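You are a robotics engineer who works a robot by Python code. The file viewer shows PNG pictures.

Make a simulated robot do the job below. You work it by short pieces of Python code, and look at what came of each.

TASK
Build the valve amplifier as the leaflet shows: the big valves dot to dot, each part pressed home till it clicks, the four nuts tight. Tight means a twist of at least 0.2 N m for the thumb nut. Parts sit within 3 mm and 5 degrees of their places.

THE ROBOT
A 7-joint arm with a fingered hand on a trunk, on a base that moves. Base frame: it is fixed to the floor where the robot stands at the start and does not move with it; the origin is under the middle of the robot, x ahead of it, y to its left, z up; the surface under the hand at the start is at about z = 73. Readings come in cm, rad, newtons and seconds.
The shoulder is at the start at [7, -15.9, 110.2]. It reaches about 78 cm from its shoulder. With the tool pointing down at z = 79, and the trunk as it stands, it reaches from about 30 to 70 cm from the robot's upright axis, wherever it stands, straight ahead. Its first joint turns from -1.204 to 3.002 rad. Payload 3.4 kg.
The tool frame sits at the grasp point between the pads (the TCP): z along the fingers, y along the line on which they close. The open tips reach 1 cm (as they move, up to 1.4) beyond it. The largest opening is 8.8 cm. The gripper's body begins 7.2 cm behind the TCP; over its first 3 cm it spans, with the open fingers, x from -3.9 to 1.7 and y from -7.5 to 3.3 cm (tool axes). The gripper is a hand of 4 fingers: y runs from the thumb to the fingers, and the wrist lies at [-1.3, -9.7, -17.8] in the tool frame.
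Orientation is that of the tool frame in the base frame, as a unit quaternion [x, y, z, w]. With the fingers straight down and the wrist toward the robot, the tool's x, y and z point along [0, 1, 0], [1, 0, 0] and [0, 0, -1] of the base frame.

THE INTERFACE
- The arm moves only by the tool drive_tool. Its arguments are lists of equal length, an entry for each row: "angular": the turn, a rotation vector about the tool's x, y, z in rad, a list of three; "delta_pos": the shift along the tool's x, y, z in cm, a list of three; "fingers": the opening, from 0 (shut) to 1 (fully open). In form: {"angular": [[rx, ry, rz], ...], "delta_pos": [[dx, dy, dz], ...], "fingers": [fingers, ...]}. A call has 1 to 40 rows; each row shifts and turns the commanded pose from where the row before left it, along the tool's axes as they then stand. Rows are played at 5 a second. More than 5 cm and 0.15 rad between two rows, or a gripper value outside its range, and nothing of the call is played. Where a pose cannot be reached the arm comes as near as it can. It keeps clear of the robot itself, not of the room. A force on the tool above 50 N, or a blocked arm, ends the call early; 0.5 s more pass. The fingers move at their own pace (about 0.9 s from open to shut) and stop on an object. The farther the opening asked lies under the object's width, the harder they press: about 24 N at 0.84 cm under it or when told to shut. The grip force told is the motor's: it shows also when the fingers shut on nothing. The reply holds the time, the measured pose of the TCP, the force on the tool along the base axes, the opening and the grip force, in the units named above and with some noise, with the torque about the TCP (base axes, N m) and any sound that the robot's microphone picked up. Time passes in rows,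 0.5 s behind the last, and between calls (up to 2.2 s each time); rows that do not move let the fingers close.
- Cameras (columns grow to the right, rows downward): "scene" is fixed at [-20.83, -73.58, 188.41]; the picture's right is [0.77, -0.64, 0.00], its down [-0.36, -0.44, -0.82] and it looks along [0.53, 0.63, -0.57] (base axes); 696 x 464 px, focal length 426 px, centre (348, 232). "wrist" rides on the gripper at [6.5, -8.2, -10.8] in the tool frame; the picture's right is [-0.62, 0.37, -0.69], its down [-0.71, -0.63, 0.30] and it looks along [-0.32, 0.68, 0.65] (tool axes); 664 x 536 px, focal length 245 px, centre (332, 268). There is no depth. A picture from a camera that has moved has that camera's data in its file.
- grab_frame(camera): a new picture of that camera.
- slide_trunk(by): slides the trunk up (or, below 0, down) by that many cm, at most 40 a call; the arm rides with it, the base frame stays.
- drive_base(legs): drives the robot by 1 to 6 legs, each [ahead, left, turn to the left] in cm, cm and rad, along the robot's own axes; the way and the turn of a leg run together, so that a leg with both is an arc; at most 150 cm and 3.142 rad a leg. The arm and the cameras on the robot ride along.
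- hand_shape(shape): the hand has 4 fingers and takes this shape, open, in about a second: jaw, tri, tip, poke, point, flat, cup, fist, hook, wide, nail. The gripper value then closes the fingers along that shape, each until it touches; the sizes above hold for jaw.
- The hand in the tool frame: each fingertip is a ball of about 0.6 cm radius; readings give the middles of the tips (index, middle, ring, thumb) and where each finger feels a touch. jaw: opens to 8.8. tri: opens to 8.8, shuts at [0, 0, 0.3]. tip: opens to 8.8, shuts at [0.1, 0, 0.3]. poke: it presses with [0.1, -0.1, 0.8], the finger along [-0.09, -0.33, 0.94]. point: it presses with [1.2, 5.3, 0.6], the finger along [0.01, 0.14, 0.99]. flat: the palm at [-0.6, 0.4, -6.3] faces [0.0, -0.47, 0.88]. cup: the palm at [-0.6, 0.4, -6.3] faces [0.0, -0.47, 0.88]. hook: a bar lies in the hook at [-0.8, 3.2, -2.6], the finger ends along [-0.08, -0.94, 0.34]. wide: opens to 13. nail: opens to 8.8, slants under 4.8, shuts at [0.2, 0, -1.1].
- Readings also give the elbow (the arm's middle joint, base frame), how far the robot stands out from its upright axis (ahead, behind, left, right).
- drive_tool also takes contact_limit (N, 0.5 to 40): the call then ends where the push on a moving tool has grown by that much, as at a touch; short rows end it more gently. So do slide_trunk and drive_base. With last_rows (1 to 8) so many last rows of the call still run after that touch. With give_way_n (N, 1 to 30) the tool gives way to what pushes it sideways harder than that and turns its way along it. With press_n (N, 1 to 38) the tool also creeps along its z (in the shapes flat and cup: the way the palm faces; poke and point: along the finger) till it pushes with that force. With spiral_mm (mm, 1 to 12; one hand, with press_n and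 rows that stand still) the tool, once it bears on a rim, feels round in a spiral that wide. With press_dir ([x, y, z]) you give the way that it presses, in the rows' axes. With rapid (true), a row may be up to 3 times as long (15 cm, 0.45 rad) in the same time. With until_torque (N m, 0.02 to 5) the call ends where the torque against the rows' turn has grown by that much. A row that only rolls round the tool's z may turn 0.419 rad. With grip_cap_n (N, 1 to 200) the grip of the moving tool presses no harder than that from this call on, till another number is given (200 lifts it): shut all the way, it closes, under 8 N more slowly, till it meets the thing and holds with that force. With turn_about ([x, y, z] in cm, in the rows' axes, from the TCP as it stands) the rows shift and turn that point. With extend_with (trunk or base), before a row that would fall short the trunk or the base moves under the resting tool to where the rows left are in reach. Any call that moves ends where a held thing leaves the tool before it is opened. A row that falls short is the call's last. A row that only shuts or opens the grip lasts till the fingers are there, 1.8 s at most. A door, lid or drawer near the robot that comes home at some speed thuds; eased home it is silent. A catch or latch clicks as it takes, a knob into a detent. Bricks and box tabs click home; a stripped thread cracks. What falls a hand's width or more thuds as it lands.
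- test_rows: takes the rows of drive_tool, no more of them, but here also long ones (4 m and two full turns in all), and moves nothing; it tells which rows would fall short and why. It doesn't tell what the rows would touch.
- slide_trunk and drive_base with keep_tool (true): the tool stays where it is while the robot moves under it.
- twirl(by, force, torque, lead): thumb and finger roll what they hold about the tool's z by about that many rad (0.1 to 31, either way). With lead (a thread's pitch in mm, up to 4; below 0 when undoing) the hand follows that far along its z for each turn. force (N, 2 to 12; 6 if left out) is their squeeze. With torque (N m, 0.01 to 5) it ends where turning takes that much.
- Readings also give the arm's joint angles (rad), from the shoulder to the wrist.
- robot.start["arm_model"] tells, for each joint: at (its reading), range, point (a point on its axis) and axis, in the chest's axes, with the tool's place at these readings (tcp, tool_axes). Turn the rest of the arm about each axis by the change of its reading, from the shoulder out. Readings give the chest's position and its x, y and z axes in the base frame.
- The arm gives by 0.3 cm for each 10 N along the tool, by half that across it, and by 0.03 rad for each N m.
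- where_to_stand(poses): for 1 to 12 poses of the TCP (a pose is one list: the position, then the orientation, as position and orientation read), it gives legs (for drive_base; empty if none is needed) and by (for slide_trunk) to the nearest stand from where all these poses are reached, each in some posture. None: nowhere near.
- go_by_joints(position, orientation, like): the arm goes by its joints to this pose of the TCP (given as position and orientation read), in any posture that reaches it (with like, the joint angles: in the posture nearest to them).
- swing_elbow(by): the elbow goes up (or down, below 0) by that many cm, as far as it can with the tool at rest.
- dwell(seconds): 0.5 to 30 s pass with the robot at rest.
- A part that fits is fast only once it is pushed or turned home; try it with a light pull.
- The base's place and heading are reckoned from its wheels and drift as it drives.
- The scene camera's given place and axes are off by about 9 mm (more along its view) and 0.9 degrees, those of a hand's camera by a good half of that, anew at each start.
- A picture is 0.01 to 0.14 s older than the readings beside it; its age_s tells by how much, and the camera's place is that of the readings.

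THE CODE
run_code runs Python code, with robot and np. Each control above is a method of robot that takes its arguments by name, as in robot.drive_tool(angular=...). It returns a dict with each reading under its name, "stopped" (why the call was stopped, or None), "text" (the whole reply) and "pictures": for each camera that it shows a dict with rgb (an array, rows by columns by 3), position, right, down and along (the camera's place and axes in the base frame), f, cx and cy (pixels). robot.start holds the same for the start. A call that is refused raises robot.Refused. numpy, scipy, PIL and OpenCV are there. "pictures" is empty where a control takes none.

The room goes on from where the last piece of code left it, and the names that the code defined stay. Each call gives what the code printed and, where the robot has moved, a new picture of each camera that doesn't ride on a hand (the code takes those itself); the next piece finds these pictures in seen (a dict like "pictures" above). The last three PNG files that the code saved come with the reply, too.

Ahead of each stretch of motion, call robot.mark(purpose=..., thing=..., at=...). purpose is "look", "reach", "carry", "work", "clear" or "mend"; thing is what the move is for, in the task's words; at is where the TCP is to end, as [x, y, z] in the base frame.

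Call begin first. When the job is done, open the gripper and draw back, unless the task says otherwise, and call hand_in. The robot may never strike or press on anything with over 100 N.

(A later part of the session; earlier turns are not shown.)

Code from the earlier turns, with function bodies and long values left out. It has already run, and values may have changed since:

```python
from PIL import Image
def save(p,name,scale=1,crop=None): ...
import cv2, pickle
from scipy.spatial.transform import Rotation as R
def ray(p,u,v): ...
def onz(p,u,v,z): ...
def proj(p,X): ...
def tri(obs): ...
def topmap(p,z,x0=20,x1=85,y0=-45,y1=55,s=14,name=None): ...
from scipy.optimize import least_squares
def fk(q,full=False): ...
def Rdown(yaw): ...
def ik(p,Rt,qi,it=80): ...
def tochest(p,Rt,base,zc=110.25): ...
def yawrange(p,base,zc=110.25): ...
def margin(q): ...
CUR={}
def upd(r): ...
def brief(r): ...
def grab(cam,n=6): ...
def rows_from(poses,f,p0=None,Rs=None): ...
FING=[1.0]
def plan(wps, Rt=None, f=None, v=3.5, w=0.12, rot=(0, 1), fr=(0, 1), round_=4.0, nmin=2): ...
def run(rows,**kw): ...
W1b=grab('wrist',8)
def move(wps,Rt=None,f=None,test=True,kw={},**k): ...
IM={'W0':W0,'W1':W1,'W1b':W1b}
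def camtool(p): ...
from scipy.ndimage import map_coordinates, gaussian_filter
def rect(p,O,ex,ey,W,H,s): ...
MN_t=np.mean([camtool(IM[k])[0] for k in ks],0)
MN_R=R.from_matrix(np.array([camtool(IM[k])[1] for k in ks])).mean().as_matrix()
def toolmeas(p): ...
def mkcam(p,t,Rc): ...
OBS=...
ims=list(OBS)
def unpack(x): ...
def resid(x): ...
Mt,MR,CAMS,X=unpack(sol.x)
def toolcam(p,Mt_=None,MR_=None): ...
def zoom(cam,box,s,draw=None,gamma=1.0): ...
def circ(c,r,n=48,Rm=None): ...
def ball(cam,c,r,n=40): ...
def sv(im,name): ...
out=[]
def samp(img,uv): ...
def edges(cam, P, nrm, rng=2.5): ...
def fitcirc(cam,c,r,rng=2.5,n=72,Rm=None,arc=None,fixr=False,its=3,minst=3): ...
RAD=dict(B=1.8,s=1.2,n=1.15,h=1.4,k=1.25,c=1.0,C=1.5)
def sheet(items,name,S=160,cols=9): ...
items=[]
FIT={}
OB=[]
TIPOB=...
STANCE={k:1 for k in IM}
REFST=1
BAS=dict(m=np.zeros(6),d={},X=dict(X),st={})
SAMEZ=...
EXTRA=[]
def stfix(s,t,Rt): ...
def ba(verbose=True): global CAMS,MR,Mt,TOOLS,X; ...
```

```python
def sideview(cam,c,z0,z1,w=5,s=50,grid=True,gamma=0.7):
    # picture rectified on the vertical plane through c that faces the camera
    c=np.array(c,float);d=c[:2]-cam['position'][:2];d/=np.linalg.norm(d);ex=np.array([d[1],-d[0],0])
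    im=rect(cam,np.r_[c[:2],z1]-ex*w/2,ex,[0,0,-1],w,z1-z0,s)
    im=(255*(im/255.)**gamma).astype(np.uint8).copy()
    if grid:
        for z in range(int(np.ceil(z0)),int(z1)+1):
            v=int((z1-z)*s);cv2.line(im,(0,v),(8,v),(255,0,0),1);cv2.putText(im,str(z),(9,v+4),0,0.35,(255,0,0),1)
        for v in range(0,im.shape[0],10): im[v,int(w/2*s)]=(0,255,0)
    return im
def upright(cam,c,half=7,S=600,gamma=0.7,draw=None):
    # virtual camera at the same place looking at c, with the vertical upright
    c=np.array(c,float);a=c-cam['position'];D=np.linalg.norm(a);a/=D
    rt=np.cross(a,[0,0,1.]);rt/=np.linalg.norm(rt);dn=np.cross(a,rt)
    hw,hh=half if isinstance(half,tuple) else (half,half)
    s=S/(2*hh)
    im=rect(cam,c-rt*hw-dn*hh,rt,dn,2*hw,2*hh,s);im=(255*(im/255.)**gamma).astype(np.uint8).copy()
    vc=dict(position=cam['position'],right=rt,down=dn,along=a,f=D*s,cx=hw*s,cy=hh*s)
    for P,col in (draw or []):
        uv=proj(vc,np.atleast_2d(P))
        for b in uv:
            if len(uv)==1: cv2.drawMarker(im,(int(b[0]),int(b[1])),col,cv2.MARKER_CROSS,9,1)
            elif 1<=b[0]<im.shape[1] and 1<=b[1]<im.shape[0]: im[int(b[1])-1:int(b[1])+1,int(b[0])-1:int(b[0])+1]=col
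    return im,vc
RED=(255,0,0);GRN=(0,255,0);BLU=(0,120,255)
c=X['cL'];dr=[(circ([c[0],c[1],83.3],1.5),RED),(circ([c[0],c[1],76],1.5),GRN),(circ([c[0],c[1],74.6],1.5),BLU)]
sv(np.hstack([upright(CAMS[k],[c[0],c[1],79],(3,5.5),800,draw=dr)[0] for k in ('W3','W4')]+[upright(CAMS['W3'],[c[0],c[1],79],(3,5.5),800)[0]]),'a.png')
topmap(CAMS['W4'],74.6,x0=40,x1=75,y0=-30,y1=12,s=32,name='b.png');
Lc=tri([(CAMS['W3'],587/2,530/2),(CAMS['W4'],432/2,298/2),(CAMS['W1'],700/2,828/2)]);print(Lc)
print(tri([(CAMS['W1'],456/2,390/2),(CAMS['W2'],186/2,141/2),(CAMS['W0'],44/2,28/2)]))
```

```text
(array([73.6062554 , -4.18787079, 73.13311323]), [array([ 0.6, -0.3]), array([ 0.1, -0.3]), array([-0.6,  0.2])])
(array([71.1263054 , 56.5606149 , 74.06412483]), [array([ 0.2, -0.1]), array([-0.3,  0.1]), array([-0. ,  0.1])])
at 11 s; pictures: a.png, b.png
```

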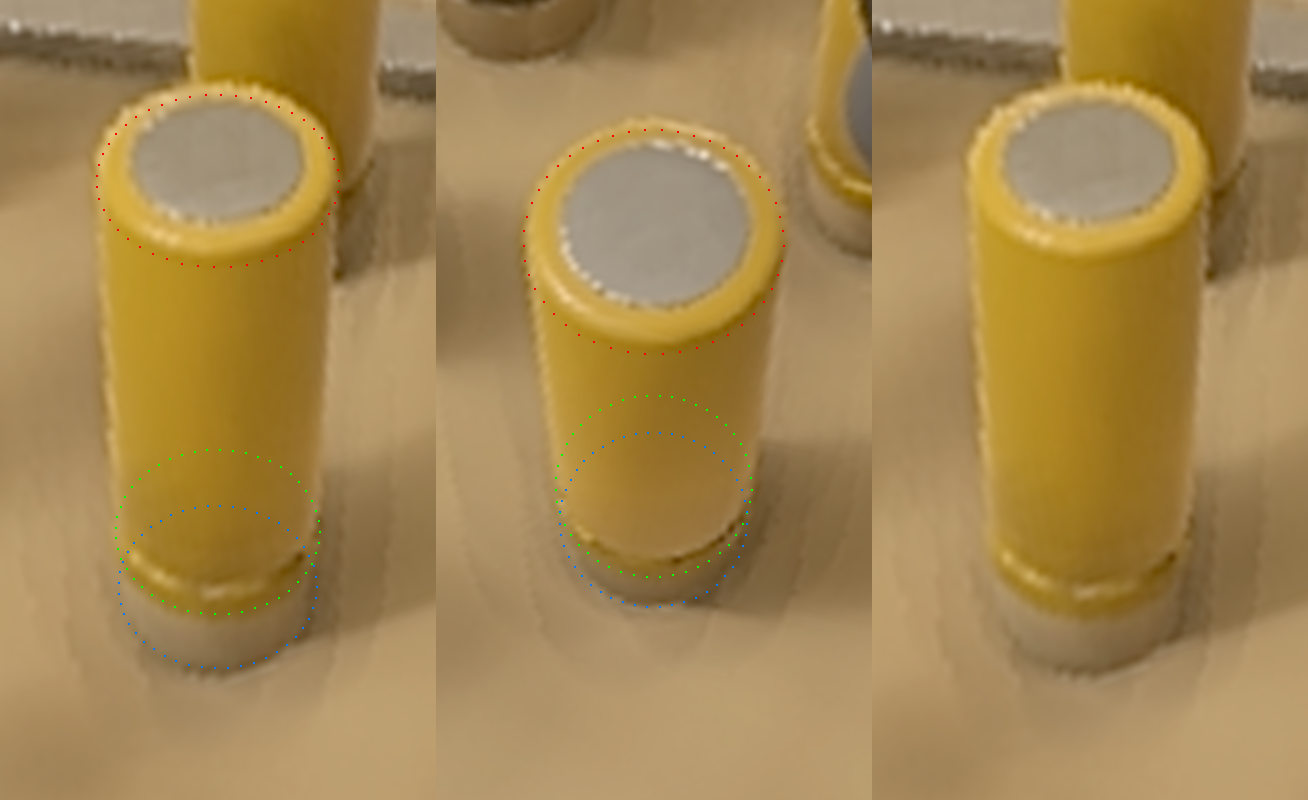

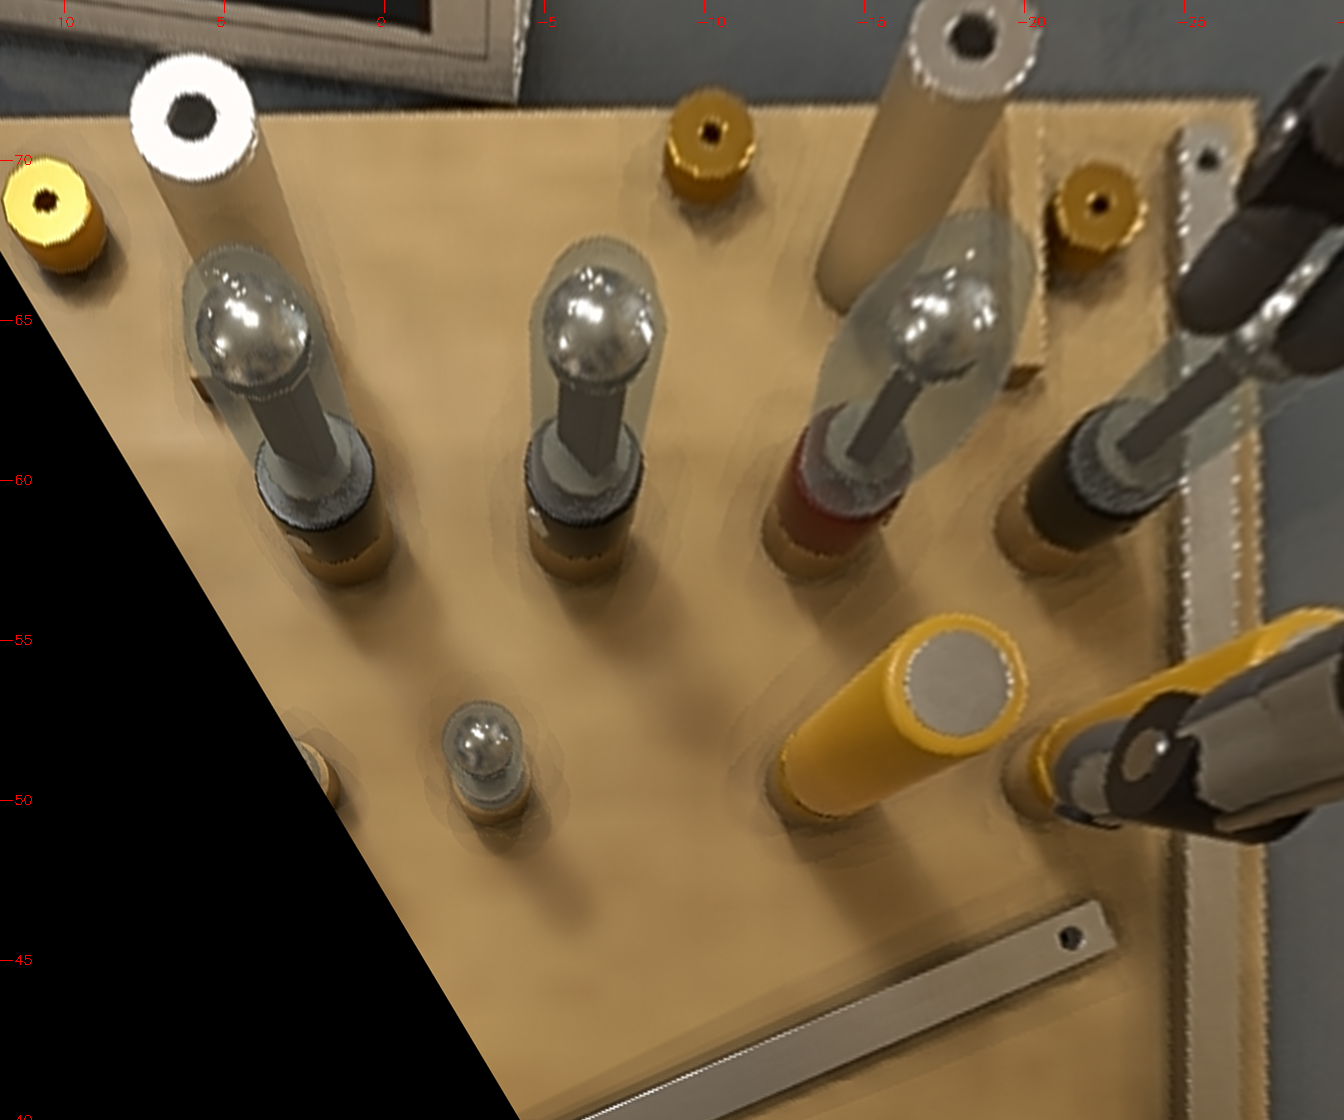

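```python
print([np.round(tri([(CAMS['W1'],a[0]/2,a[1]/2),(CAMS['W2'],b[0]/2,b[1]/2)])[0],2) for a,b in [((527,556),(286,329)),((546,583),(316,377)),((592,553),(420,341)),((462,590),(122,366)),((483,618),(174,425))]])
CR=dict(B=1.8,s=1.19,n=1.3,h=1.47,k=1.45,c=1.1,C=1.55)
SG={'B':0.15,'s':0.25,'n':0.5,'h':0.3,'k':0.3,'c':0.25,'C':0.25}
LIVE=set(n for n in X if n[0] in CR)
ST=[1];CNT=[10]
def locate(n=3,show=None,add=True,setcur=True,rng=3,only=None,maxd=45):
    p=grab('wrist',n);k='W%d'%CNT[0];CNT[0]+=1;IM[k]=p;STANCE[k]=ST[0]
    t0,R0_=toolmeas(p);s=BAS['st'].get(ST[0],np.zeros(3));t0,R0_=stfix(s,t0,R0_)
    t,Rt=t0,R0_;obs=[]
    for rep in range(2):
        cam=mkcam(p,t+Rt@Mt,Rt@MR);obs=[]
        for nme in sorted(only or LIVE):
            c=X[nme];v=c-cam['position']
            if v@cam['along']<3 or np.linalg.norm(v)>maxd: continue
            uv=proj(cam,c)
            if not(0<uv[0]<664 and 0<uv[1]<536): continue
            f=fitcirc(cam,c,CR[nme[0]],rng if rep==0 else 2,minst=4)
            if f and f['inl']>0.62 and abs(f['r']-CR[nme[0]])<0.07 and np.linalg.norm(f['c']-c)<(0.5 if rep==0 else 0.35): obs.append((nme,f))
        def res(d):
            tt=t0+d[:3];RR=R.from_rotvec(d[3:]).as_matrix()@R0_;c=mkcam(p,tt+RR@Mt,RR@MR)
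            return np.concatenate([d/[.07,.07,.07,.0014,.0014,.0014]]+[(proj(c,X[nme])-f['uv'])/np.hypot(SG[nme[0]]*(1 if f['inl']>0.85 else 2),0.03*245/f['d']) for nme,f in obs])
        so=least_squares(res,np.zeros(6),loss='soft_l1');t=t0+so.x[:3];Rt=R.from_rotvec(so.x[3:]).as_matrix()@R0_
    cam=mkcam(p,t+Rt@Mt,Rt@MR);CAMS[k]=cam;TOOLS[k]=(t,Rt);cam['key']=k
    print(k,'tool',np.round(t,2),'corr',np.round(so.x,3),'marks',[(nme,np.round(proj(cam,X[nme])-f['uv'],1).tolist()) for nme,f in obs])
    if add:
        for nme,f in obs: OB.append((k,nme,f['uv'],SG[nme[0]]*(1 if f['inl']>0.85 else 2)))
    if setcur: CUR['p'],CUR['R']=t.copy(),Rt.copy()
    if show and obs: sheet([(f"{nme} {f['r']:.2f} {f['inl']:.1f}",cam,f['c'],f['r'],[(circ(f['c'],f['r'],24),RED)]) for nme,f in obs],show)
    return cam
def upd(r):
    p=np.array(r['position'],float);Rm=R.from_quat(r['orientation']).as_matrix();CUR['rp'],CUR['rR']=p,Rm
    CUR['p'],CUR['R']=stfix(BAS['st'].get(ST[0],np.zeros(3)),p,Rm);CUR['r']=r
    return r
_grab=grab
def grab(cam,n=4):
    p=_grab(cam,n)
    if 'rp' in CUR: p['tp']=CUR['rp'].copy();p['tR']=CUR['rR'].copy()
    return p
def hold(n,f=None,**kw):
    f=FING[0] if f is None else f
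    return run(dict(angular=[[0,0,0]]*n,delta_pos=[[0,0,0]]*n,fingers=[f]*n),**kw)
CUR['p'],CUR['R']=TOOLS['W4']
robot.mark(purpose='reach',thing='capacitor can',at=[50.55,-13.33,81.6])
move([(50.53,-13.33,81.6)],Rdown(-20),0.55,v=2.5)
cam=locate(show='b.png');save(cam,'w.png',2);print(CUR['r']['fingertips'],CUR['r']['elbow'])
```

```text
[array([60.74, 35.76, 86.66]), array([60.23, 33.  , 87.5 ]), array([66.65, 33.4 , 87.14]), array([54.33, 35.57, 86.79]), array([54.45, 32.96, 86.9 ])]
stopped: None | clock=13.1 position=[50.68, -13.48, 81.76] contact_force=[0.7, -0.1, -0.2] wrist_torque=[-0.05, 0.02, 0.01] width=5.03 grasp_force=0.2 joint angles=[2.388, 2.316, 0.667, 2.304, 0.525, 1.333, -2.236] yaw=-20.1 zaxis [ 0.006 -0.001 -1.   ]
   > joints allow a turn about the tool's z of: [0.873, -0.698]
   rows 6 err [ 0.15 -0.15  0.16] rot err [-0.001 -0.006 -0.002]
W10 tool [ 50.63 -13.35  81.67] corr [-0.01   0.115 -0.136  0.     0.     0.   ] marks [('cL', [-0.4, -0.1]), ('h2', [-0.0, 0.1]), ('n2', [-0.6, -0.6])]
[[0.78, 3.1, 0.27], [-0.78, 3.0, 0.24], [-2.14, -0.6, -4.64], [-0.05, -3.07, 0.33]] [14.83, -23.88, 95.63]
at 13 s; pictures: scene, b.png, w.png
```

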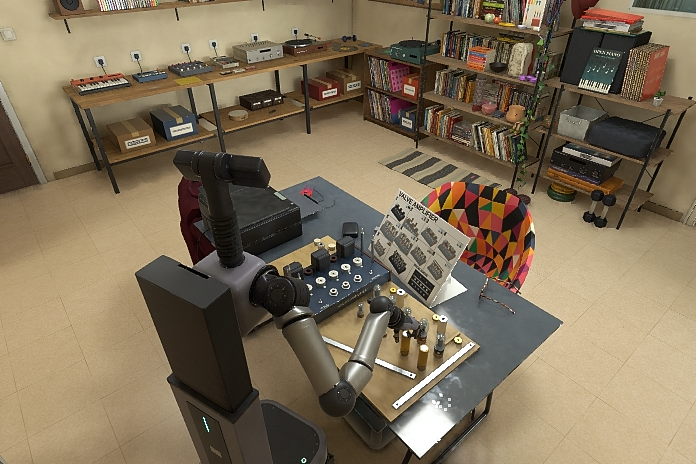

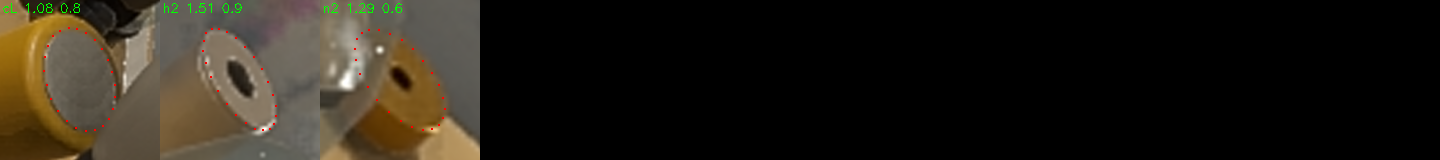

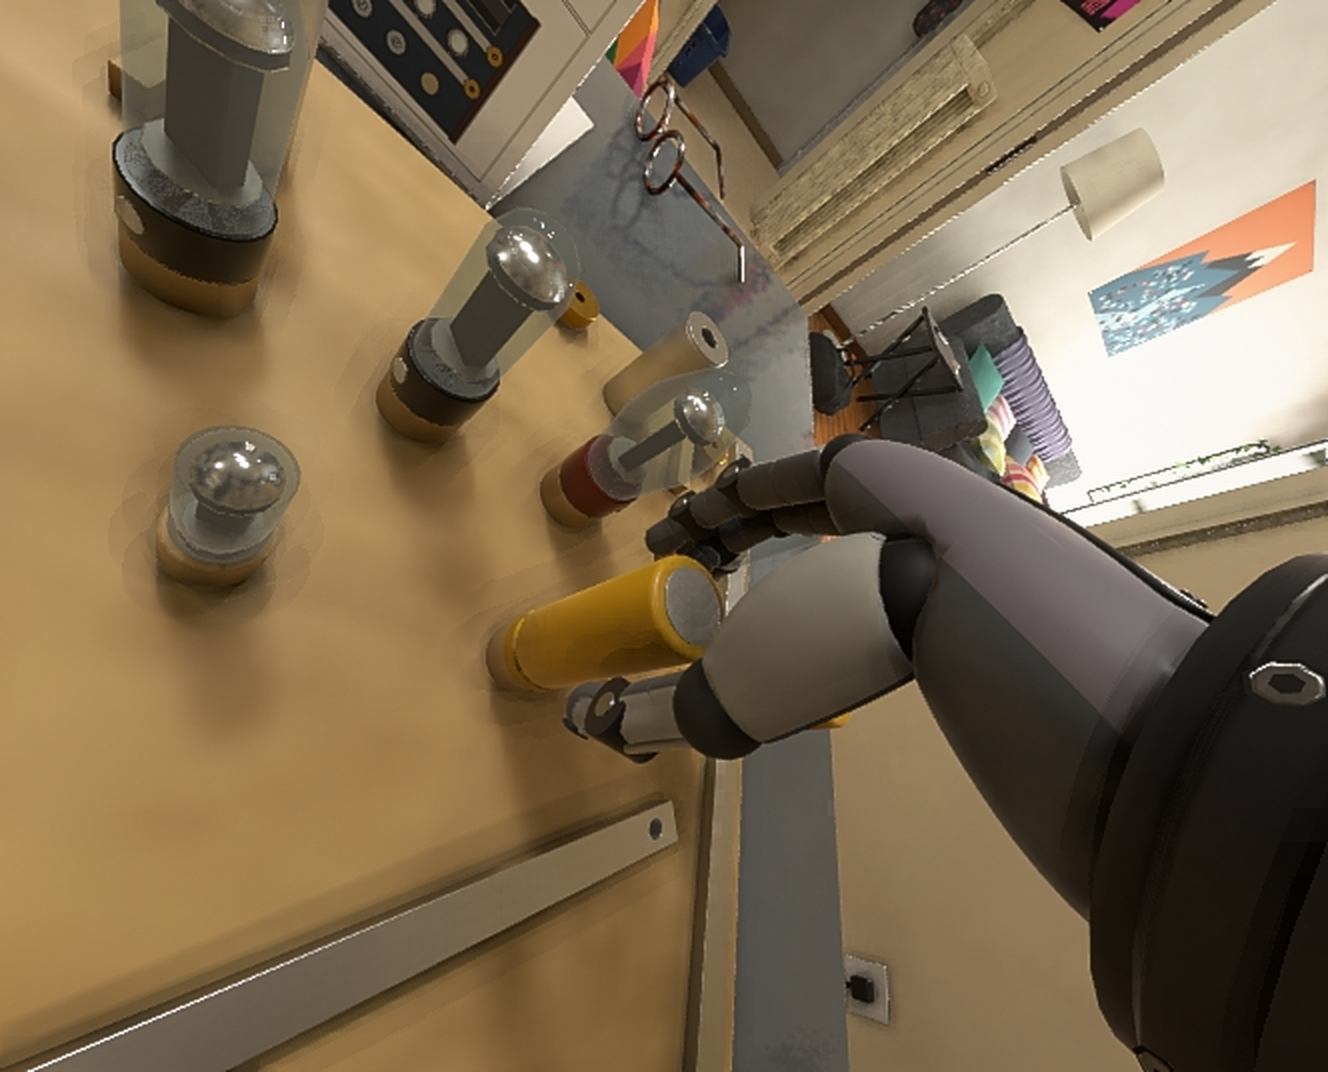

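```python
r=hold(2,0.0,grip_cap_n=20);print(r['fingertips'])
camg=locate(add=False);save(camg,'w.png',2)
def lift(dz,v=1.5,**kw):
    return move([CUR['p']+[0,0,dz]],None,v=v,**kw)
robot.mark(purpose='carry',thing='capacitor can',at=[57.4,34.1,87.4])
lift(4.5)
cam=locate(add=False);save(cam,'w2.png',2);print(CUR['r']['fingertips'])
```

```text
stopped: None | clock=14.9 position=[50.7, -13.48, 81.74] contact_force=[-0.4, -0.3, -0.3] wrist_torque=[0.02, 0.02, 0.03] width=2.06 grasp_force=14.3 joint angles=[2.388, 2.316, 0.667, 2.302, 0.525, 1.333, -2.236] yaw=-20.0 zaxis [ 0.006 -0.001 -1.   ]
   > mean force: [0.07, -0.06, 0.11]
   > touch: [[0.59, 1.38, 0.23], [-0.69, 1.38, 0.3], -, [0.04, -1.59, 0.38]]
   > joints allow a turn about the tool's z of: [0.873, -0.698]
[[0.83, 1.58, 0.31], [-0.67, 1.7, 0.38], [-2.13, -0.59, -4.99], [-0.05, -1.89, 0.32]]
W11 tool [ 50.66 -13.38  81.64] corr [ 0.001  0.077 -0.153 -0.     0.    -0.   ] marks [('cL', [-0.7, -0.1]), ('h2', [0.0, 0.1]), ('n2', [-0.2, -0.2])]
stopped: None | clock=16.6 position=[50.58, -13.33, 86.22] contact_force=[0.0, 0.1, -0.7] wrist_torque=[-0.03, -0.02, 0.03] width=2.01 grasp_force=20.2 joint angles=[2.412, 2.281, 0.789, 2.358, 0.639, 1.459, -2.264] yaw=-20.0 zaxis [ 0.004  0.001 -1.   ]
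   > touch: [[0.62, 1.29, 0.28], [-0.58, 1.46, 0.32], -, [-0.05, -1.49, 0.34]]
   > joints allow a turn about the tool's z of: [5.411, -0.524]
   rows 6 err [-0.08  0.05  0.08] rot err 
W12 tool [ 50.61 -13.36  86.23] corr [-0.    -0.01  -0.099  0.     0.    -0.   ] marks [('h1', [0.1, 0.1]), ('h2', [-0.2, 0.0]), ('n2', [-0.5, -0.3]), ('n3', [0.1, 0.2])]
[[0.75, 1.57, 0.3], [-0.82, 1.7, 0.29], [-2.05, -0.37, -5.47], [0.08, -1.84, 0.26]]
at 17 s; pictures: scene, w.png, w2.png
```

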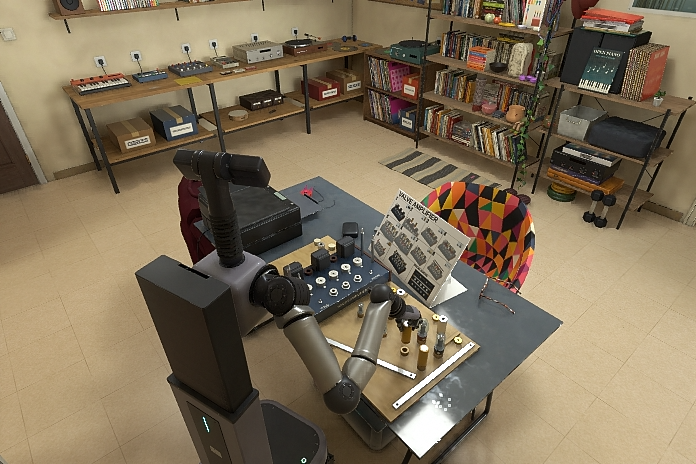

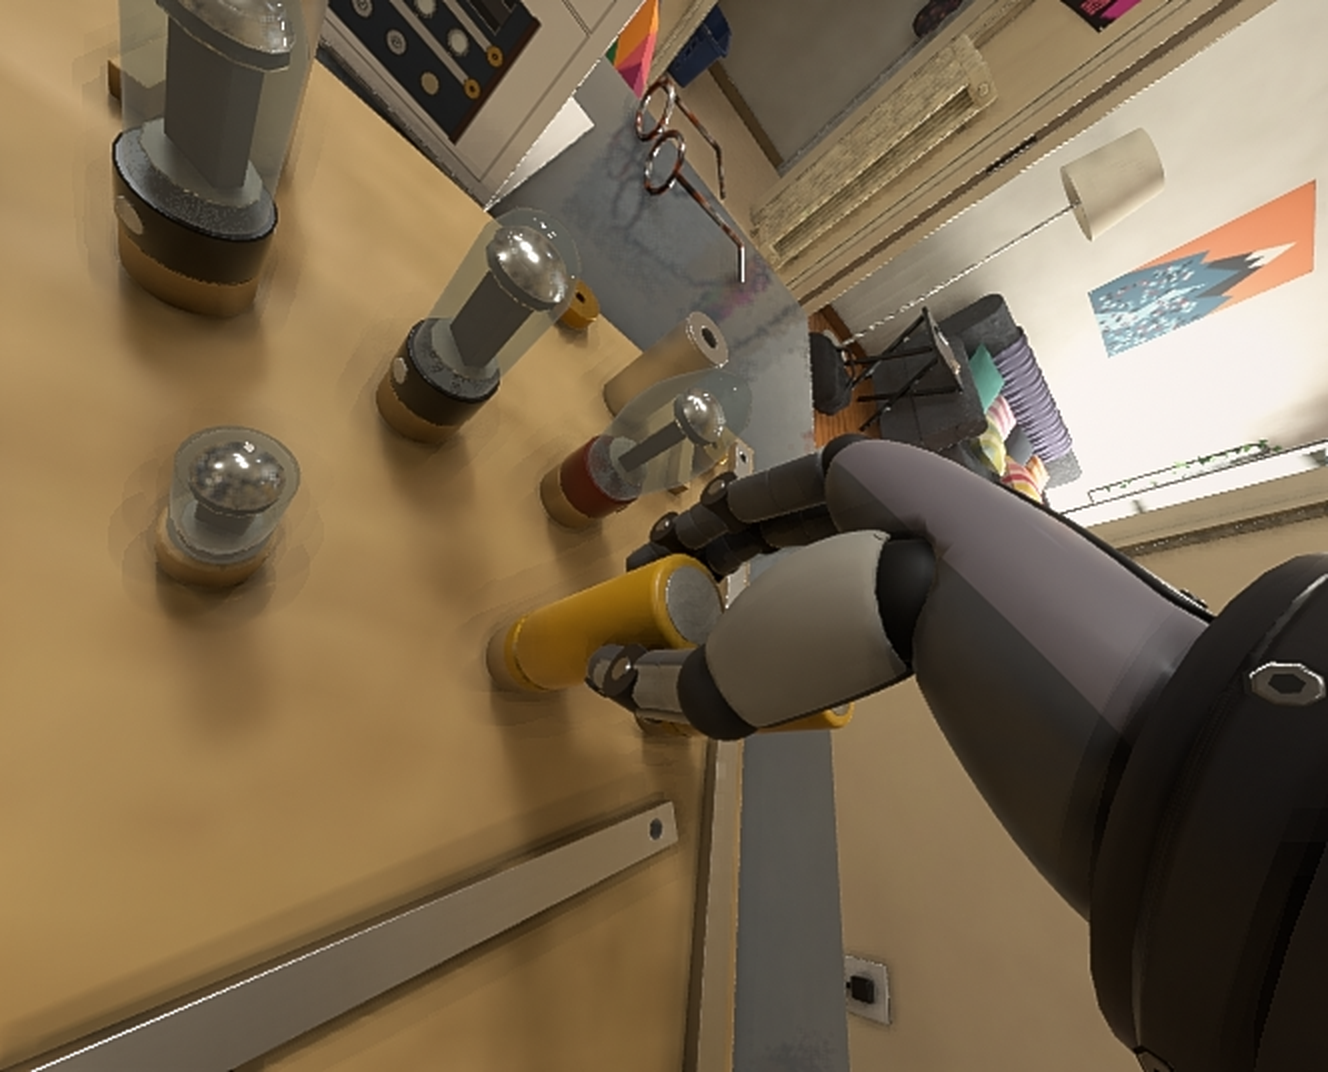

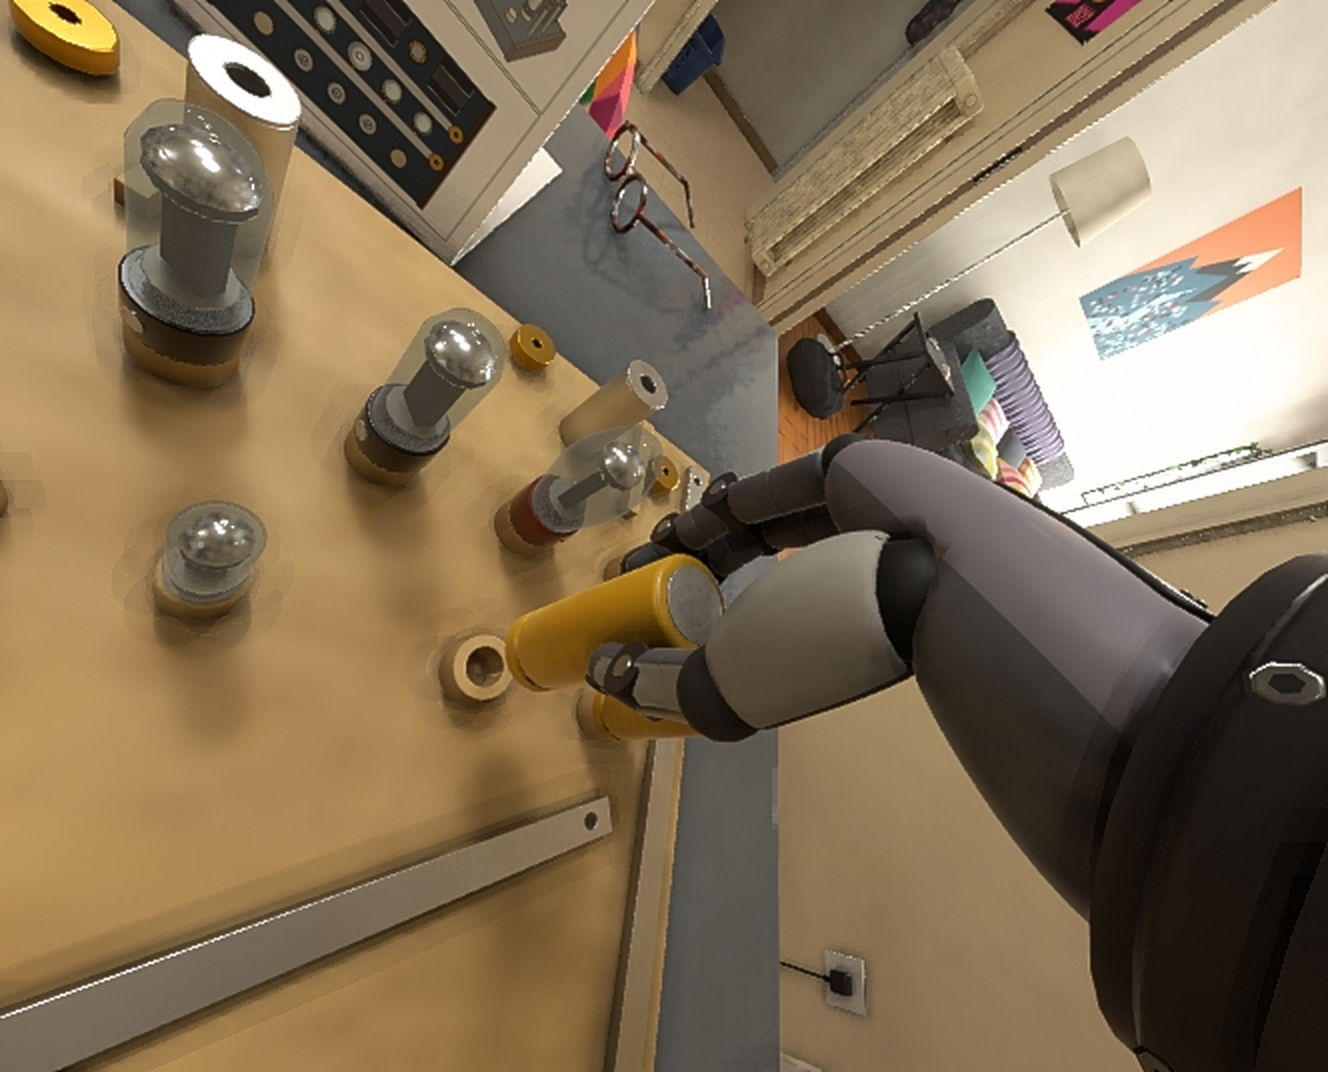

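```python
LIVE.discard('cL')
tg,Rg=TOOLS[camg['key']]
def intool(P,k): t,Rt=TOOLS[k];return Rt.T@(np.array(P)-t)
def inworld(P,k=None):
    t,Rt=TOOLS[k] if k else (CUR['p'],CUR['R']);return t+Rt@np.array(P)
def arcfit(cam,c,r,half=75,**k):
    d=cam['position']-c;az=np.degrees(np.arctan2(d[1],d[0]))
    return fitcirc(cam,c,r,arc=(az-half,az+half),**k)
bot=np.r_[X['cL'][:2],75.9];bt=intool(bot,camg['key']);tt=intool(X['cL'],camg['key']);print('in hand',bt,tt)
for c in (camg,cam):
    f=arcfit(c,inworld(bt,c['key']),1.5,fixr=True,rng=2);g=fitcirc(c,inworld(tt,c['key']),1.1,fixr=True)
    print(intool(f['c'],c['key']),f['inl'],intool(g['c'],c['key']),g['inl'])
tip_t=intool(np.r_[X['cL'][:2],74.6],camg['key'])
Rt=Rdown(35);tgt=X['C2']+[0,0,3.6]-Rt@tip_t;print(tgt)
move([(51.5,-12,95),(56,10,98),(57.2,33,97),tgt],Rt,v=4.2,rot=(0.1,0.9))
cam=locate(show='b.png');save(cam,'w.png',2)
```

```text
in hand [ 0.00013369 -0.09670949  5.73559814] [ 0.01115391 -0.06231649 -1.97439143]
[-0.04504976 -0.09213163  5.73555398] 0.3611111111111111 [-0.0268652  0.0008049 -1.9741642] 0.6666666666666666
[-0.06164877 -0.05649711  5.7356237 ] 0.4166666666666667 [-0.06460745  0.02870069 -1.97419194] 0.6666666666666666
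[57.48362202 34.15990561 92.11979443]
stopped: None | clock=21.3 position=[57.51, 33.88, 92.24] contact_force=[0.3, -0.3, -0.2] wrist_torque=[0.04, -0.02, 0.0] width=2.02 grasp_force=20.1 joint angles=[2.042, 0.377, 0.955, 1.656, 1.344, 0.773, -1.95] yaw=34.8 zaxis [ 0.004  0.003 -1.   ]
   > touch: [[0.62, 1.34, 0.32], [-0.71, 1.34, 0.33], -, [-0.09, -1.49, 0.33]]
   > joints allow a turn about the tool's z of: [1.92, -0.524]
   rows 17 err [ 0.03 -0.28  0.12] rot err [ 0.003 -0.004 -0.003]
W13 tool [57.61 34.03 92.22] corr [ 0.063  0.07  -0.053 -0.     0.     0.001] marks [('B3', [0.2, 0.0]), ('B4', [-0.0, -0.1]), ('B5', [-0.1, -0.1]), ('h3', [-0.2, -0.0]), ('k1', [0.0, 0.1]), ('k2', [0.0, 0.0]), ('n1', [0.2, 0.3]), ('n4', [0.0, 0.1])]
at 21 s; pictures: scene, b.png, w.png
```

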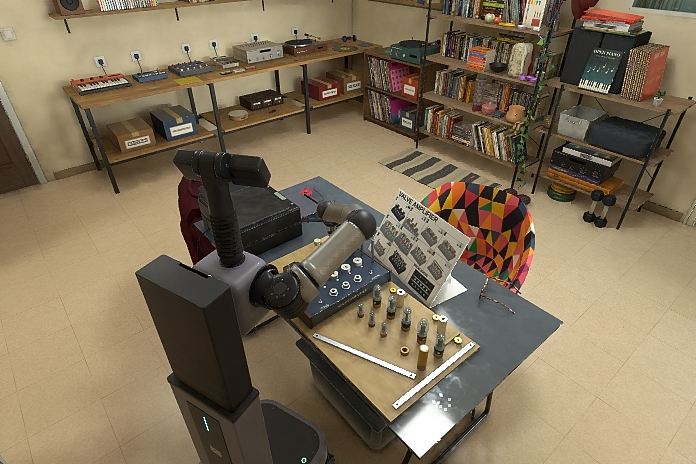

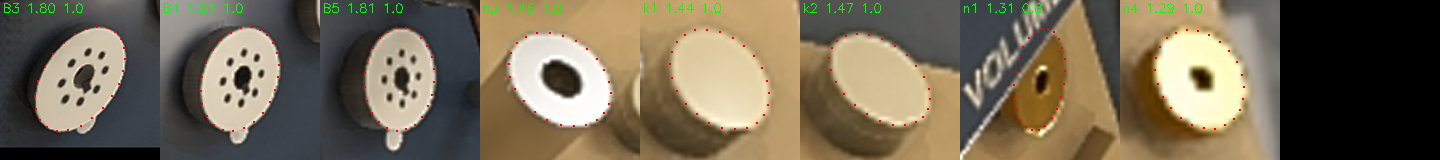

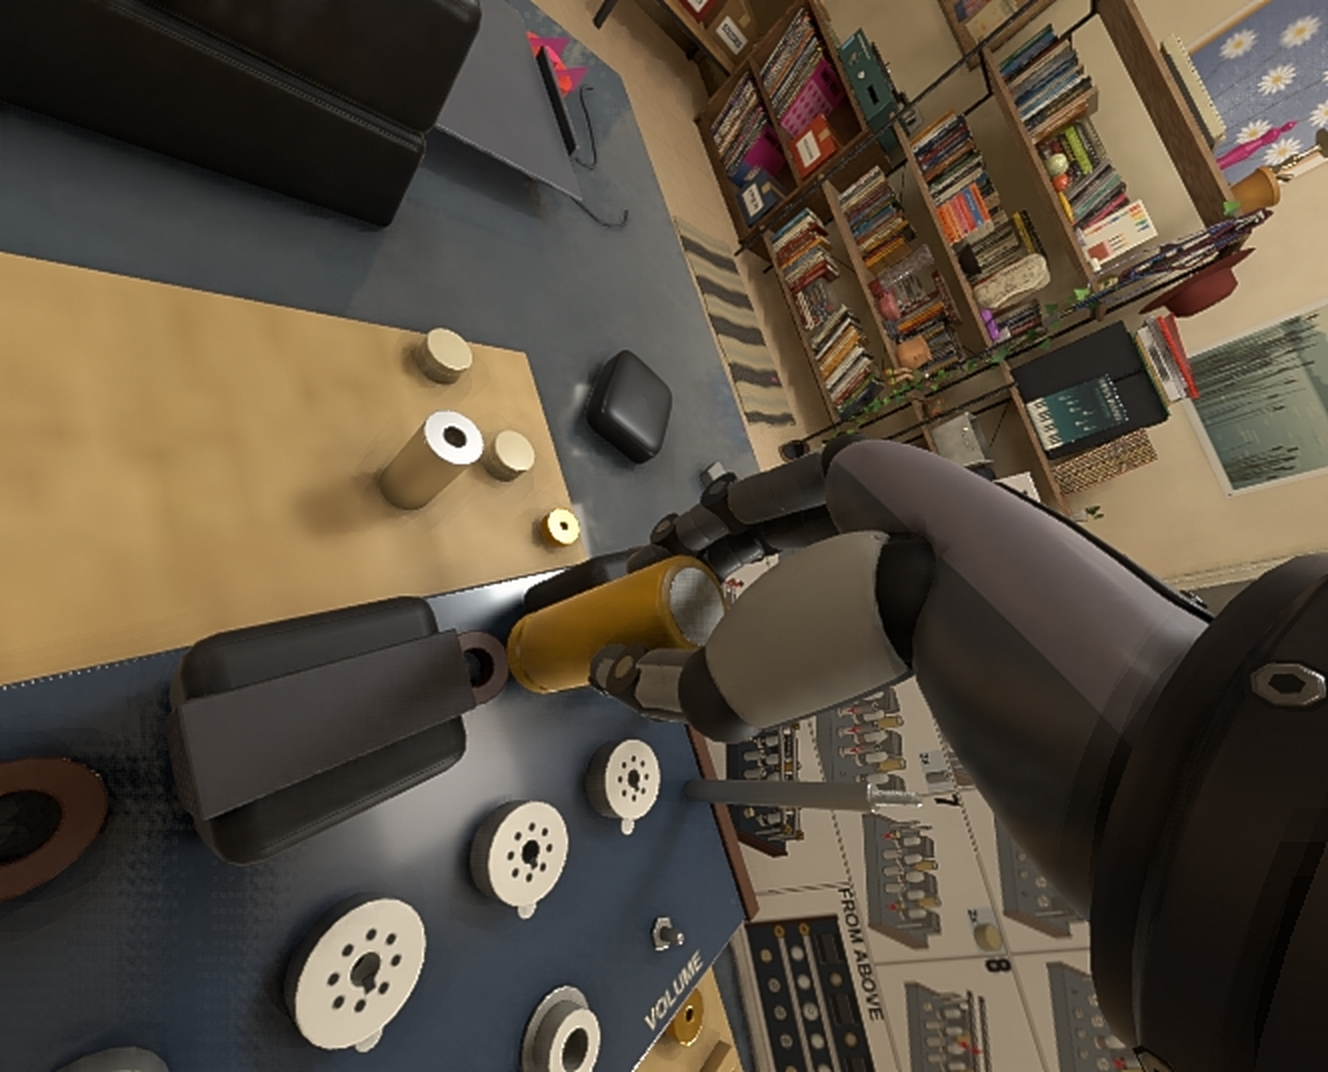

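```python
k=cam['key']
f2=fitcirc(cam,X['C2'],1.55,2.5,arc=(240,120),fixr=True,minst=2);f2i=fitcirc(cam,X['C2'],0.85,2.5,arc=(250,110),minst=2)
f1=fitcirc(cam,X['C1'],1.55,4,fixr=True,minst=2);f1i=fitcirc(cam,X['C1'],0.85,4,minst=2)
for f in (f2,f2i,f1,f1i): print(f['c'],f['r'],f['inl'],f['rms'])
OB.append((k,'C2',f2['uv'],0.3));OB.append((k,'C1',f1['uv'],0.8))
ba()
cam=CAMS[k];cam['key']=k
f=arcfit(cam,inworld(bt,k),1.5,fixr=True,rng=2);g=fitcirc(cam,inworld(tt,k),1.1,fixr=True)
print(intool(f['c'],k),f['inl'],intool(g['c'],k),g['inl'],f['c'],g['c'])
sv(zoom(cam,(215,265,375,365),8,[(circ(X['C2'],1.55),RED),(circ(X['C2'],.85),RED),(circ(f['c'],1.5),GRN),(circ(g['c'],1.1),GRN)],0.7),'a.png')
```

```text
[57.41653922 34.05708793 81.48421055] 1.55 0.4583333333333333 0.32798592133995474
[57.38953377 34.07799482 81.48421055] 0.8509330218100715 0.625 0.0875839443290498
[45.16877802 33.82492469 81.48422319] 1.55 0.3472222222222222 0.376855781916251
[45.09861928 33.83925172 81.48422319] 0.8297954941545908 0.5138888888888888 0.16672515741387772
mount [-0.3625 -0.0588  0.1832  0.0053  0.004  -0.0065] sd [0.0656 0.1002 0.1106 0.0018 0.002  0.0016] cost 16.9 n 148 stances {0: array([-0.075, -0.027,  0.004])}
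outliers []
W0 [-0.0008 -0.0003  0.0488  0.0004 -0.0006  0.    ]
W1 [-0.0262 -0.0458  0.0136 -0.0001  0.0003 -0.0008]
W10 [ 0.0003  0.0784 -0.0775  0.      0.0002  0.0002]
W13 [ 0.015   0.0273 -0.04    0.0001  0.0003  0.0006]
W2 [ 0.0543 -0.0678 -0.0602 -0.0004 -0.0003 -0.0004]
W3 [-0.0167  0.045   0.0822  0.0003 -0.0002 -0.0002]
W4 [-0.0191 -0.0317  0.029  -0.0007  0.0002  0.0007]
B1 [39.13 25.83 82.05] [0.1  0.07 0.16]
B2 [45.22 25.96 82.05] [0.11 0.06 0.15]
B3 [51.32 26.08 82.05] [0.12 0.06 0.15]
B4 [57.42 26.21 82.05] [0.13 0.07 0.15]
B5 [63.52 26.34 82.05] [0.14 0.08 0.15]
C1 [45.1  33.74 81.6 ] [0.12 0.07 0.17]
C2 [57.3 34.  81.6] [0.14 0.07 0.17]
cL [ 50.56 -13.33  83.75] [0.1  0.13 0.18]
cR [ 50.68 -20.78  83.75] [0.11 0.16 0.18]
h1 [64.81  3.35 81.02] [0.13 0.1  0.16]
h2 [ 66.72 -15.09  81.02] [0.14 0.14 0.16]
h3 [59.39 45.25 81.02] [0.15 0.09 0.16]
k1 [66.09 46.93 76.23] [0.18 0.11 0.2 ]
k2 [63.33 53.99 76.23] [0.18 0.13 0.2 ]
n1 [67.81 10.02 75.52] [0.15 0.1  0.17]
n2 [69.92 -9.99 75.52] [0.17 0.14 0.17]
n3 [ 67.73 -21.71  75.52] [0.17 0.18 0.17]
n4 [68.83 41.52 75.52] [0.19 0.11 0.17]
rAf [ 45.66 -21.09  75.26] [0.1  0.27 0.36]
rBn [ 35.17 -25.61  75.07] [0.16 1.81 2.4 ]
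s1 [45.68 18.56 81.93] [0.1  0.07 0.16]
s2 [51.52 18.69 81.93] [0.12 0.07 0.16]
s3 [57.28 18.81 81.93] [0.13 0.08 0.16]
[-0.1416601  -0.05768789  5.73575314] 0.4027777777777778 [-0.17590083  0.04603049 -1.97391801] 0.7222222222222222 [57.62082827 33.85465928 86.4949122 ] [57.69650952 33.86364685 94.20498034]
at 21 s; pictures: a.png
```

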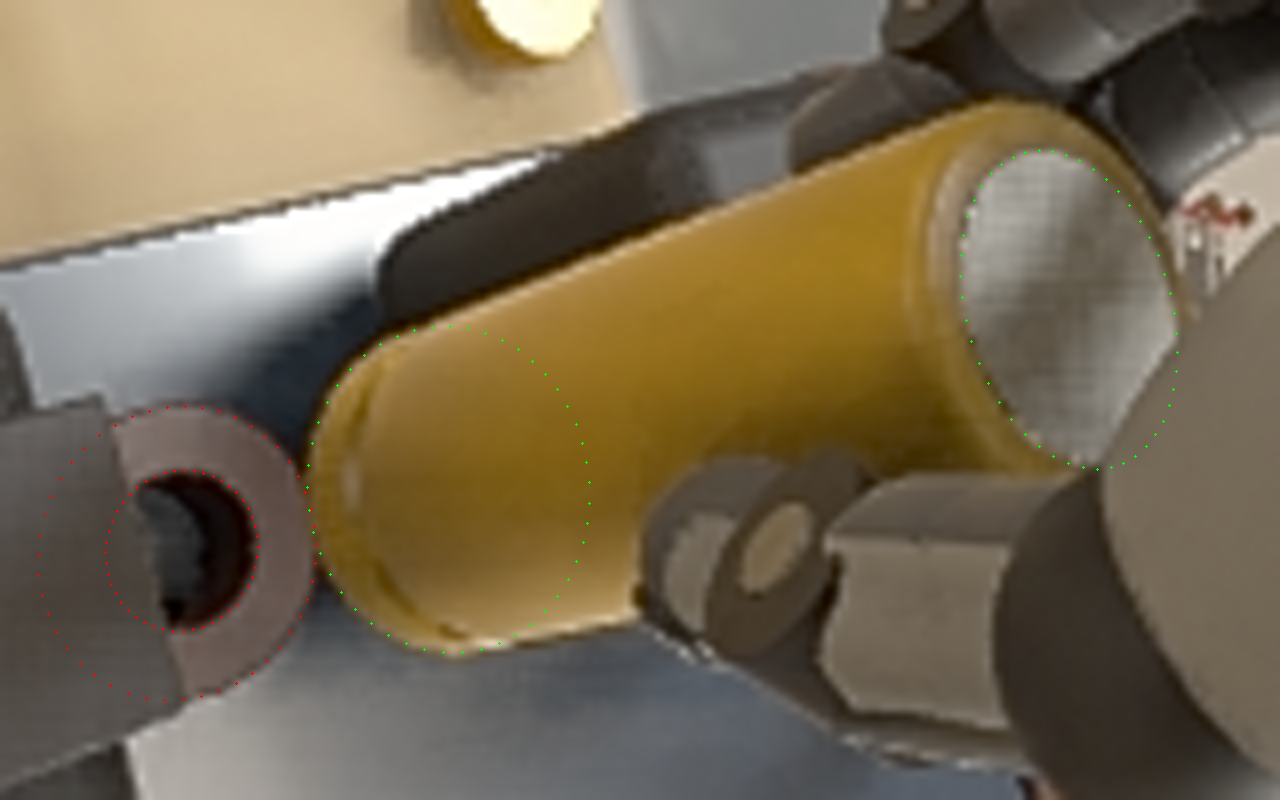

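```python
CUR['p'],CUR['R']=[a.copy() for a in TOOLS[k]]
bt=intool([*X['cL'][:2],X['cL'][2]-7.71],'W10');tt=intool(X['cL'],'W10');print(bt,tt)
def canpose(cam):
    k=cam['key'];f=arcfit(cam,inworld(bt,k),1.5,fixr=True,rng=2.5);g=fitcirc(cam,inworld(tt,k),1.1,fixr=True)
    b,t=intool(f['c'],k),intool(g['c'],k);print('in hand',np.round(b,2),round(f['inl'],2),np.round(t,2),round(g['inl'],2))
    a=(b-t)/np.linalg.norm(b-t);return b+a*1.3,a
tip_t,ax_t=canpose(cam)
Rt=Rdown(35);tgt=X['C2']+[0,0,0.4]-Rt@tip_t;print(tgt)
move([tgt],Rt,v=1.5)
cam=locate();tip_t,ax_t=canpose(cam);print('tip',inworld(tip_t),'socket',X['C2'])
sv(zoom(cam,(215,265,375,365),6,[(circ(X['C2'],1.55),RED)],0.7),'a.png')
```

```text
[ 0.01509536 -0.12185526  5.6879461 ] [ 0.02592821 -0.08909857 -2.0219767 ]
in hand [-0.13 -0.08  5.69] 0.4 [-0.15 -0.01 -2.02] 0.68
[57.29985061 34.15581719 88.98726718]
stopped: None | clock=22.7 position=[57.25, 34.14, 88.87] contact_force=[-0.9, 0.3, -1.2] wrist_torque=[0.0, -0.04, 0.0] width=2.0 grasp_force=19.8 joint angles=[1.986, 0.347, 0.923, 1.646, 1.269, 0.742, -1.88] yaw=34.8 zaxis [-0.003 -0.005 -1.   ]
   > touch: [[0.55, 1.31, 0.24], [-0.68, 1.41, 0.31], -, [-0.06, -1.46, 0.33]]
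   > joints allow a turn about the tool's z of: [1.92, -0.524]
   rows 4 err [-0.05 -0.02 -0.12] rot err [-0.005  0.003 -0.003]
W14 tool [57.27 34.22 88.96] corr [ 0.009 -0.04   0.018 -0.     0.    -0.   ] marks [('B3', [0.1, 0.0]), ('B4', [0.0, -0.0]), ('B5', [-0.0, 0.0]), ('h3', [-0.1, -0.0]), ('k1', [0.1, -0.0]), ('k2', [0.1, -0.0]), ('n1', [-0.2, 0.5]), ('n4', [-0.1, 0.1])]
Traceback (most recent call last):
  File "code23", line 11, in <module>
    cam=locate();tip_t,ax_t=canpose(cam);print('tip',inworld(tip_t),'socket',X['C2'])
                            ~~~~~~~^^^^^
  File "code23", line 6, in canpose
    b,t=intool(f['c'],k),intool(g['c'],k);print('in hand',np.round(b,2),round(f['inl'],2),np.round(t,2),round(g['inl'],2))
               ~^^^^^
TypeError: 'NoneType' object is not subscriptable
at 23 s; pictures: scene
```

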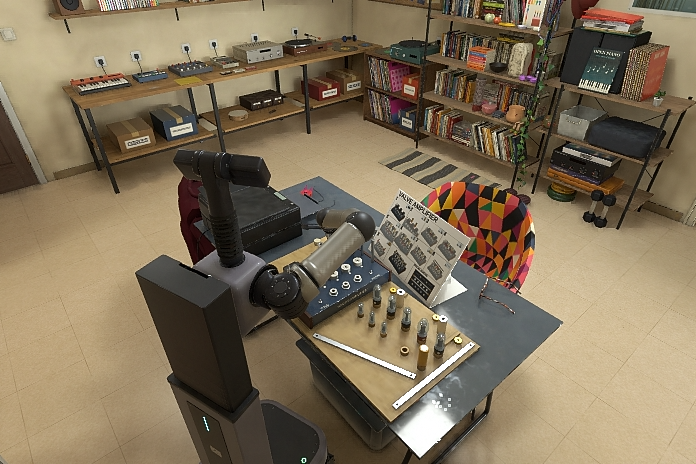

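```python
print('tip',inworld(tip_t),'socket',X['C2'])
sv(zoom(cam,(180,250,380,380),6,[(circ(X['C2'],1.55),RED),(circ(inworld(bt),1.5),GRN)],0.7),'a.png')
```

```text
tip [57.24447983 34.0296458  81.96853207] socket [57.2983045  34.00307355 81.59919559]
at 23 s; pictures: a.png
```

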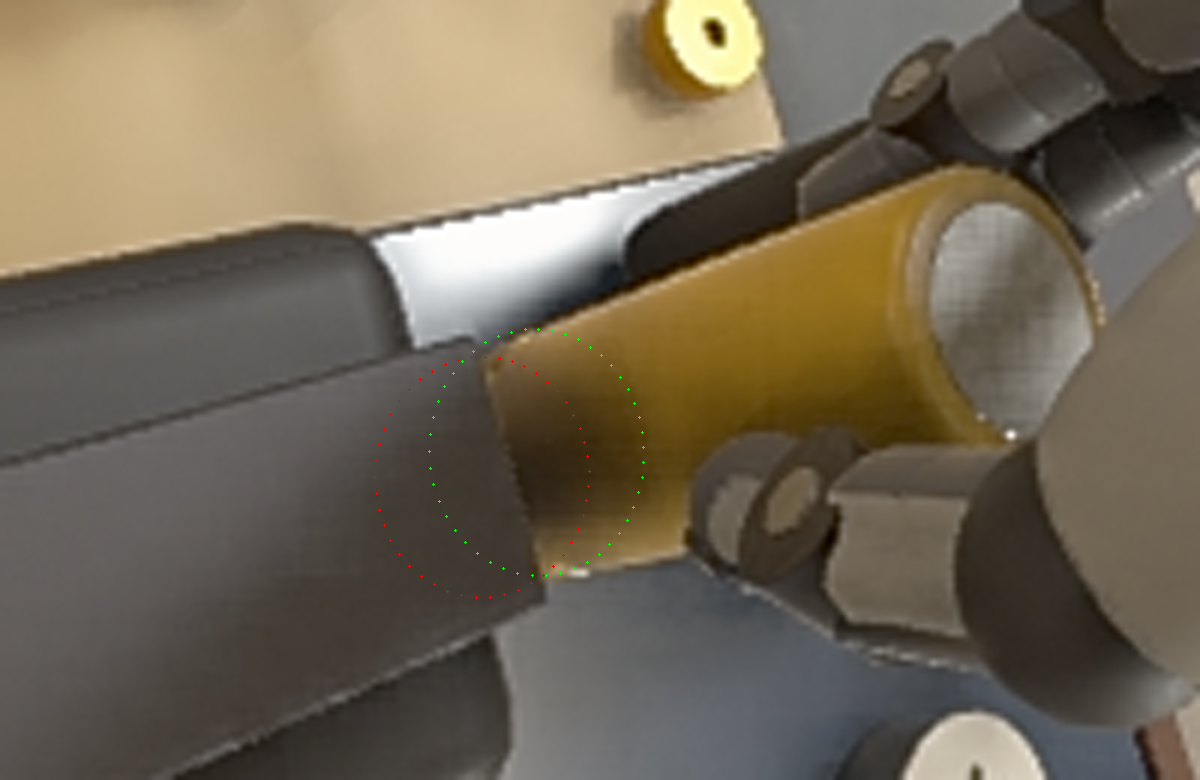

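```python
def down(d,step=0.25,lim=4,lat=(0,0),**kw):
    n=int(np.ceil(d/step));p=CUR['p'].copy()
    poses=[(p+np.r_[np.array(lat)*min(1,(i+1)/1),-d*(i+1)/n],CUR['R']) for i in range(n)]
    return run(rows_from(poses,[FING[0]]*n),contact_limit=lim,**kw)
robot.mark(purpose='work',thing='capacitor can',at=[57.3,34.15,87.5])
r=down(1.8,lim=4)
```

```text
stopped: stopped in row 7: the force on the tool changed by as much as was asked; the commanded pose now lies on the row's line, as far along as the tool got | clock=24.6 position=[57.28, 34.08, 88.04] contact_force=[-0.7, 0.8, -1.4] wrist_torque=[0.0, 0.02, -0.02] width=2.01 grasp_force=20.2 joint angles=[1.97, 0.34, 0.915, 1.641, 1.25, 0.731, -1.862] yaw=34.8 zaxis [-0.003 -0.005 -1.   ]
   > touch: [[0.6, 1.25, 0.28], [-0.62, 1.4, 0.27], -, [0.02, -1.43, 0.25]]
   > joints allow a turn about the tool's z of: [1.92, -0.524]
   > stopped in row 7: the force on the tool changed by as much as was asked; the commanded pose now lies on the row's line, as far along as the tool got
at 25 s; pictures: scene
```

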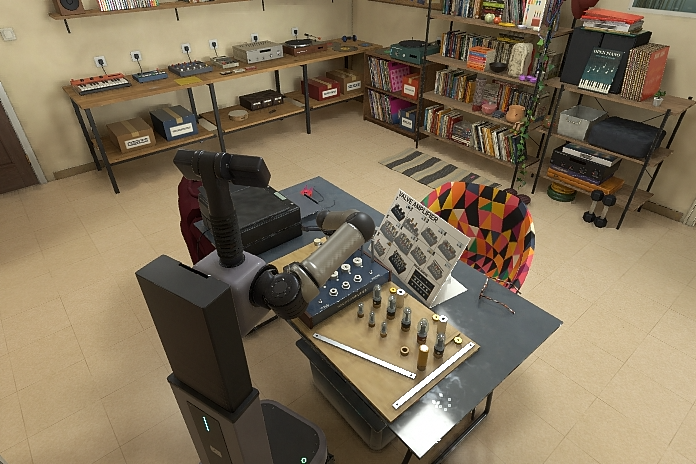

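```python
r=hold(6,press_n=14)
cam=locate(add=False);k=cam['key'];g=fitcirc(cam,inworld(tt,k),1.1,fixr=True,rng=4);print(intool(g['c'],k),g['inl'])
sv(zoom(cam,(180,250,380,380),6,[(circ(X['C2']+[0,0,8.0],1.1),RED),(circ(inworld(tt),1.1),GRN)],0.7),'a.png')
```

```text
stopped: None | clock=25.9 position=[57.13, 34.32, 87.83] contact_force=[-0.1, 0.2, 11.4] wrist_torque=[0.01, 0.0, 0.0] width=2.01 grasp_force=19.9 joint angles=[1.962, 0.335, 0.909, 1.637, 1.223, 0.723, -1.84] yaw=35.0 zaxis [ 0.003  0.001 -1.   ]
   > mean force: [-0.34, -0.11, 8.32]
   > touch: [[0.65, 1.26, 0.25], [-0.64, 1.42, 0.44], -, [0.07, -1.5, 0.33]]
   > joints allow a turn about the tool's z of: [1.92, -0.349]
W15 tool [57.16 34.33 87.8 ] corr [-0.01  -0.011 -0.044  0.     0.    -0.001] marks [('B3', [-0.0, -0.0]), ('B4', [-0.0, 0.0]), ('B5', [-0.1, 0.0]), ('h3', [-0.0, -0.1]), ('k1', [0.1, 0.0]), ('k2', [0.1, 0.0]), ('n4', [-0.2, 0.2])]
[-0.10482243  0.10027102 -2.02129378] 0.6388888888888888
at 26 s; pictures: scene, a.png
```

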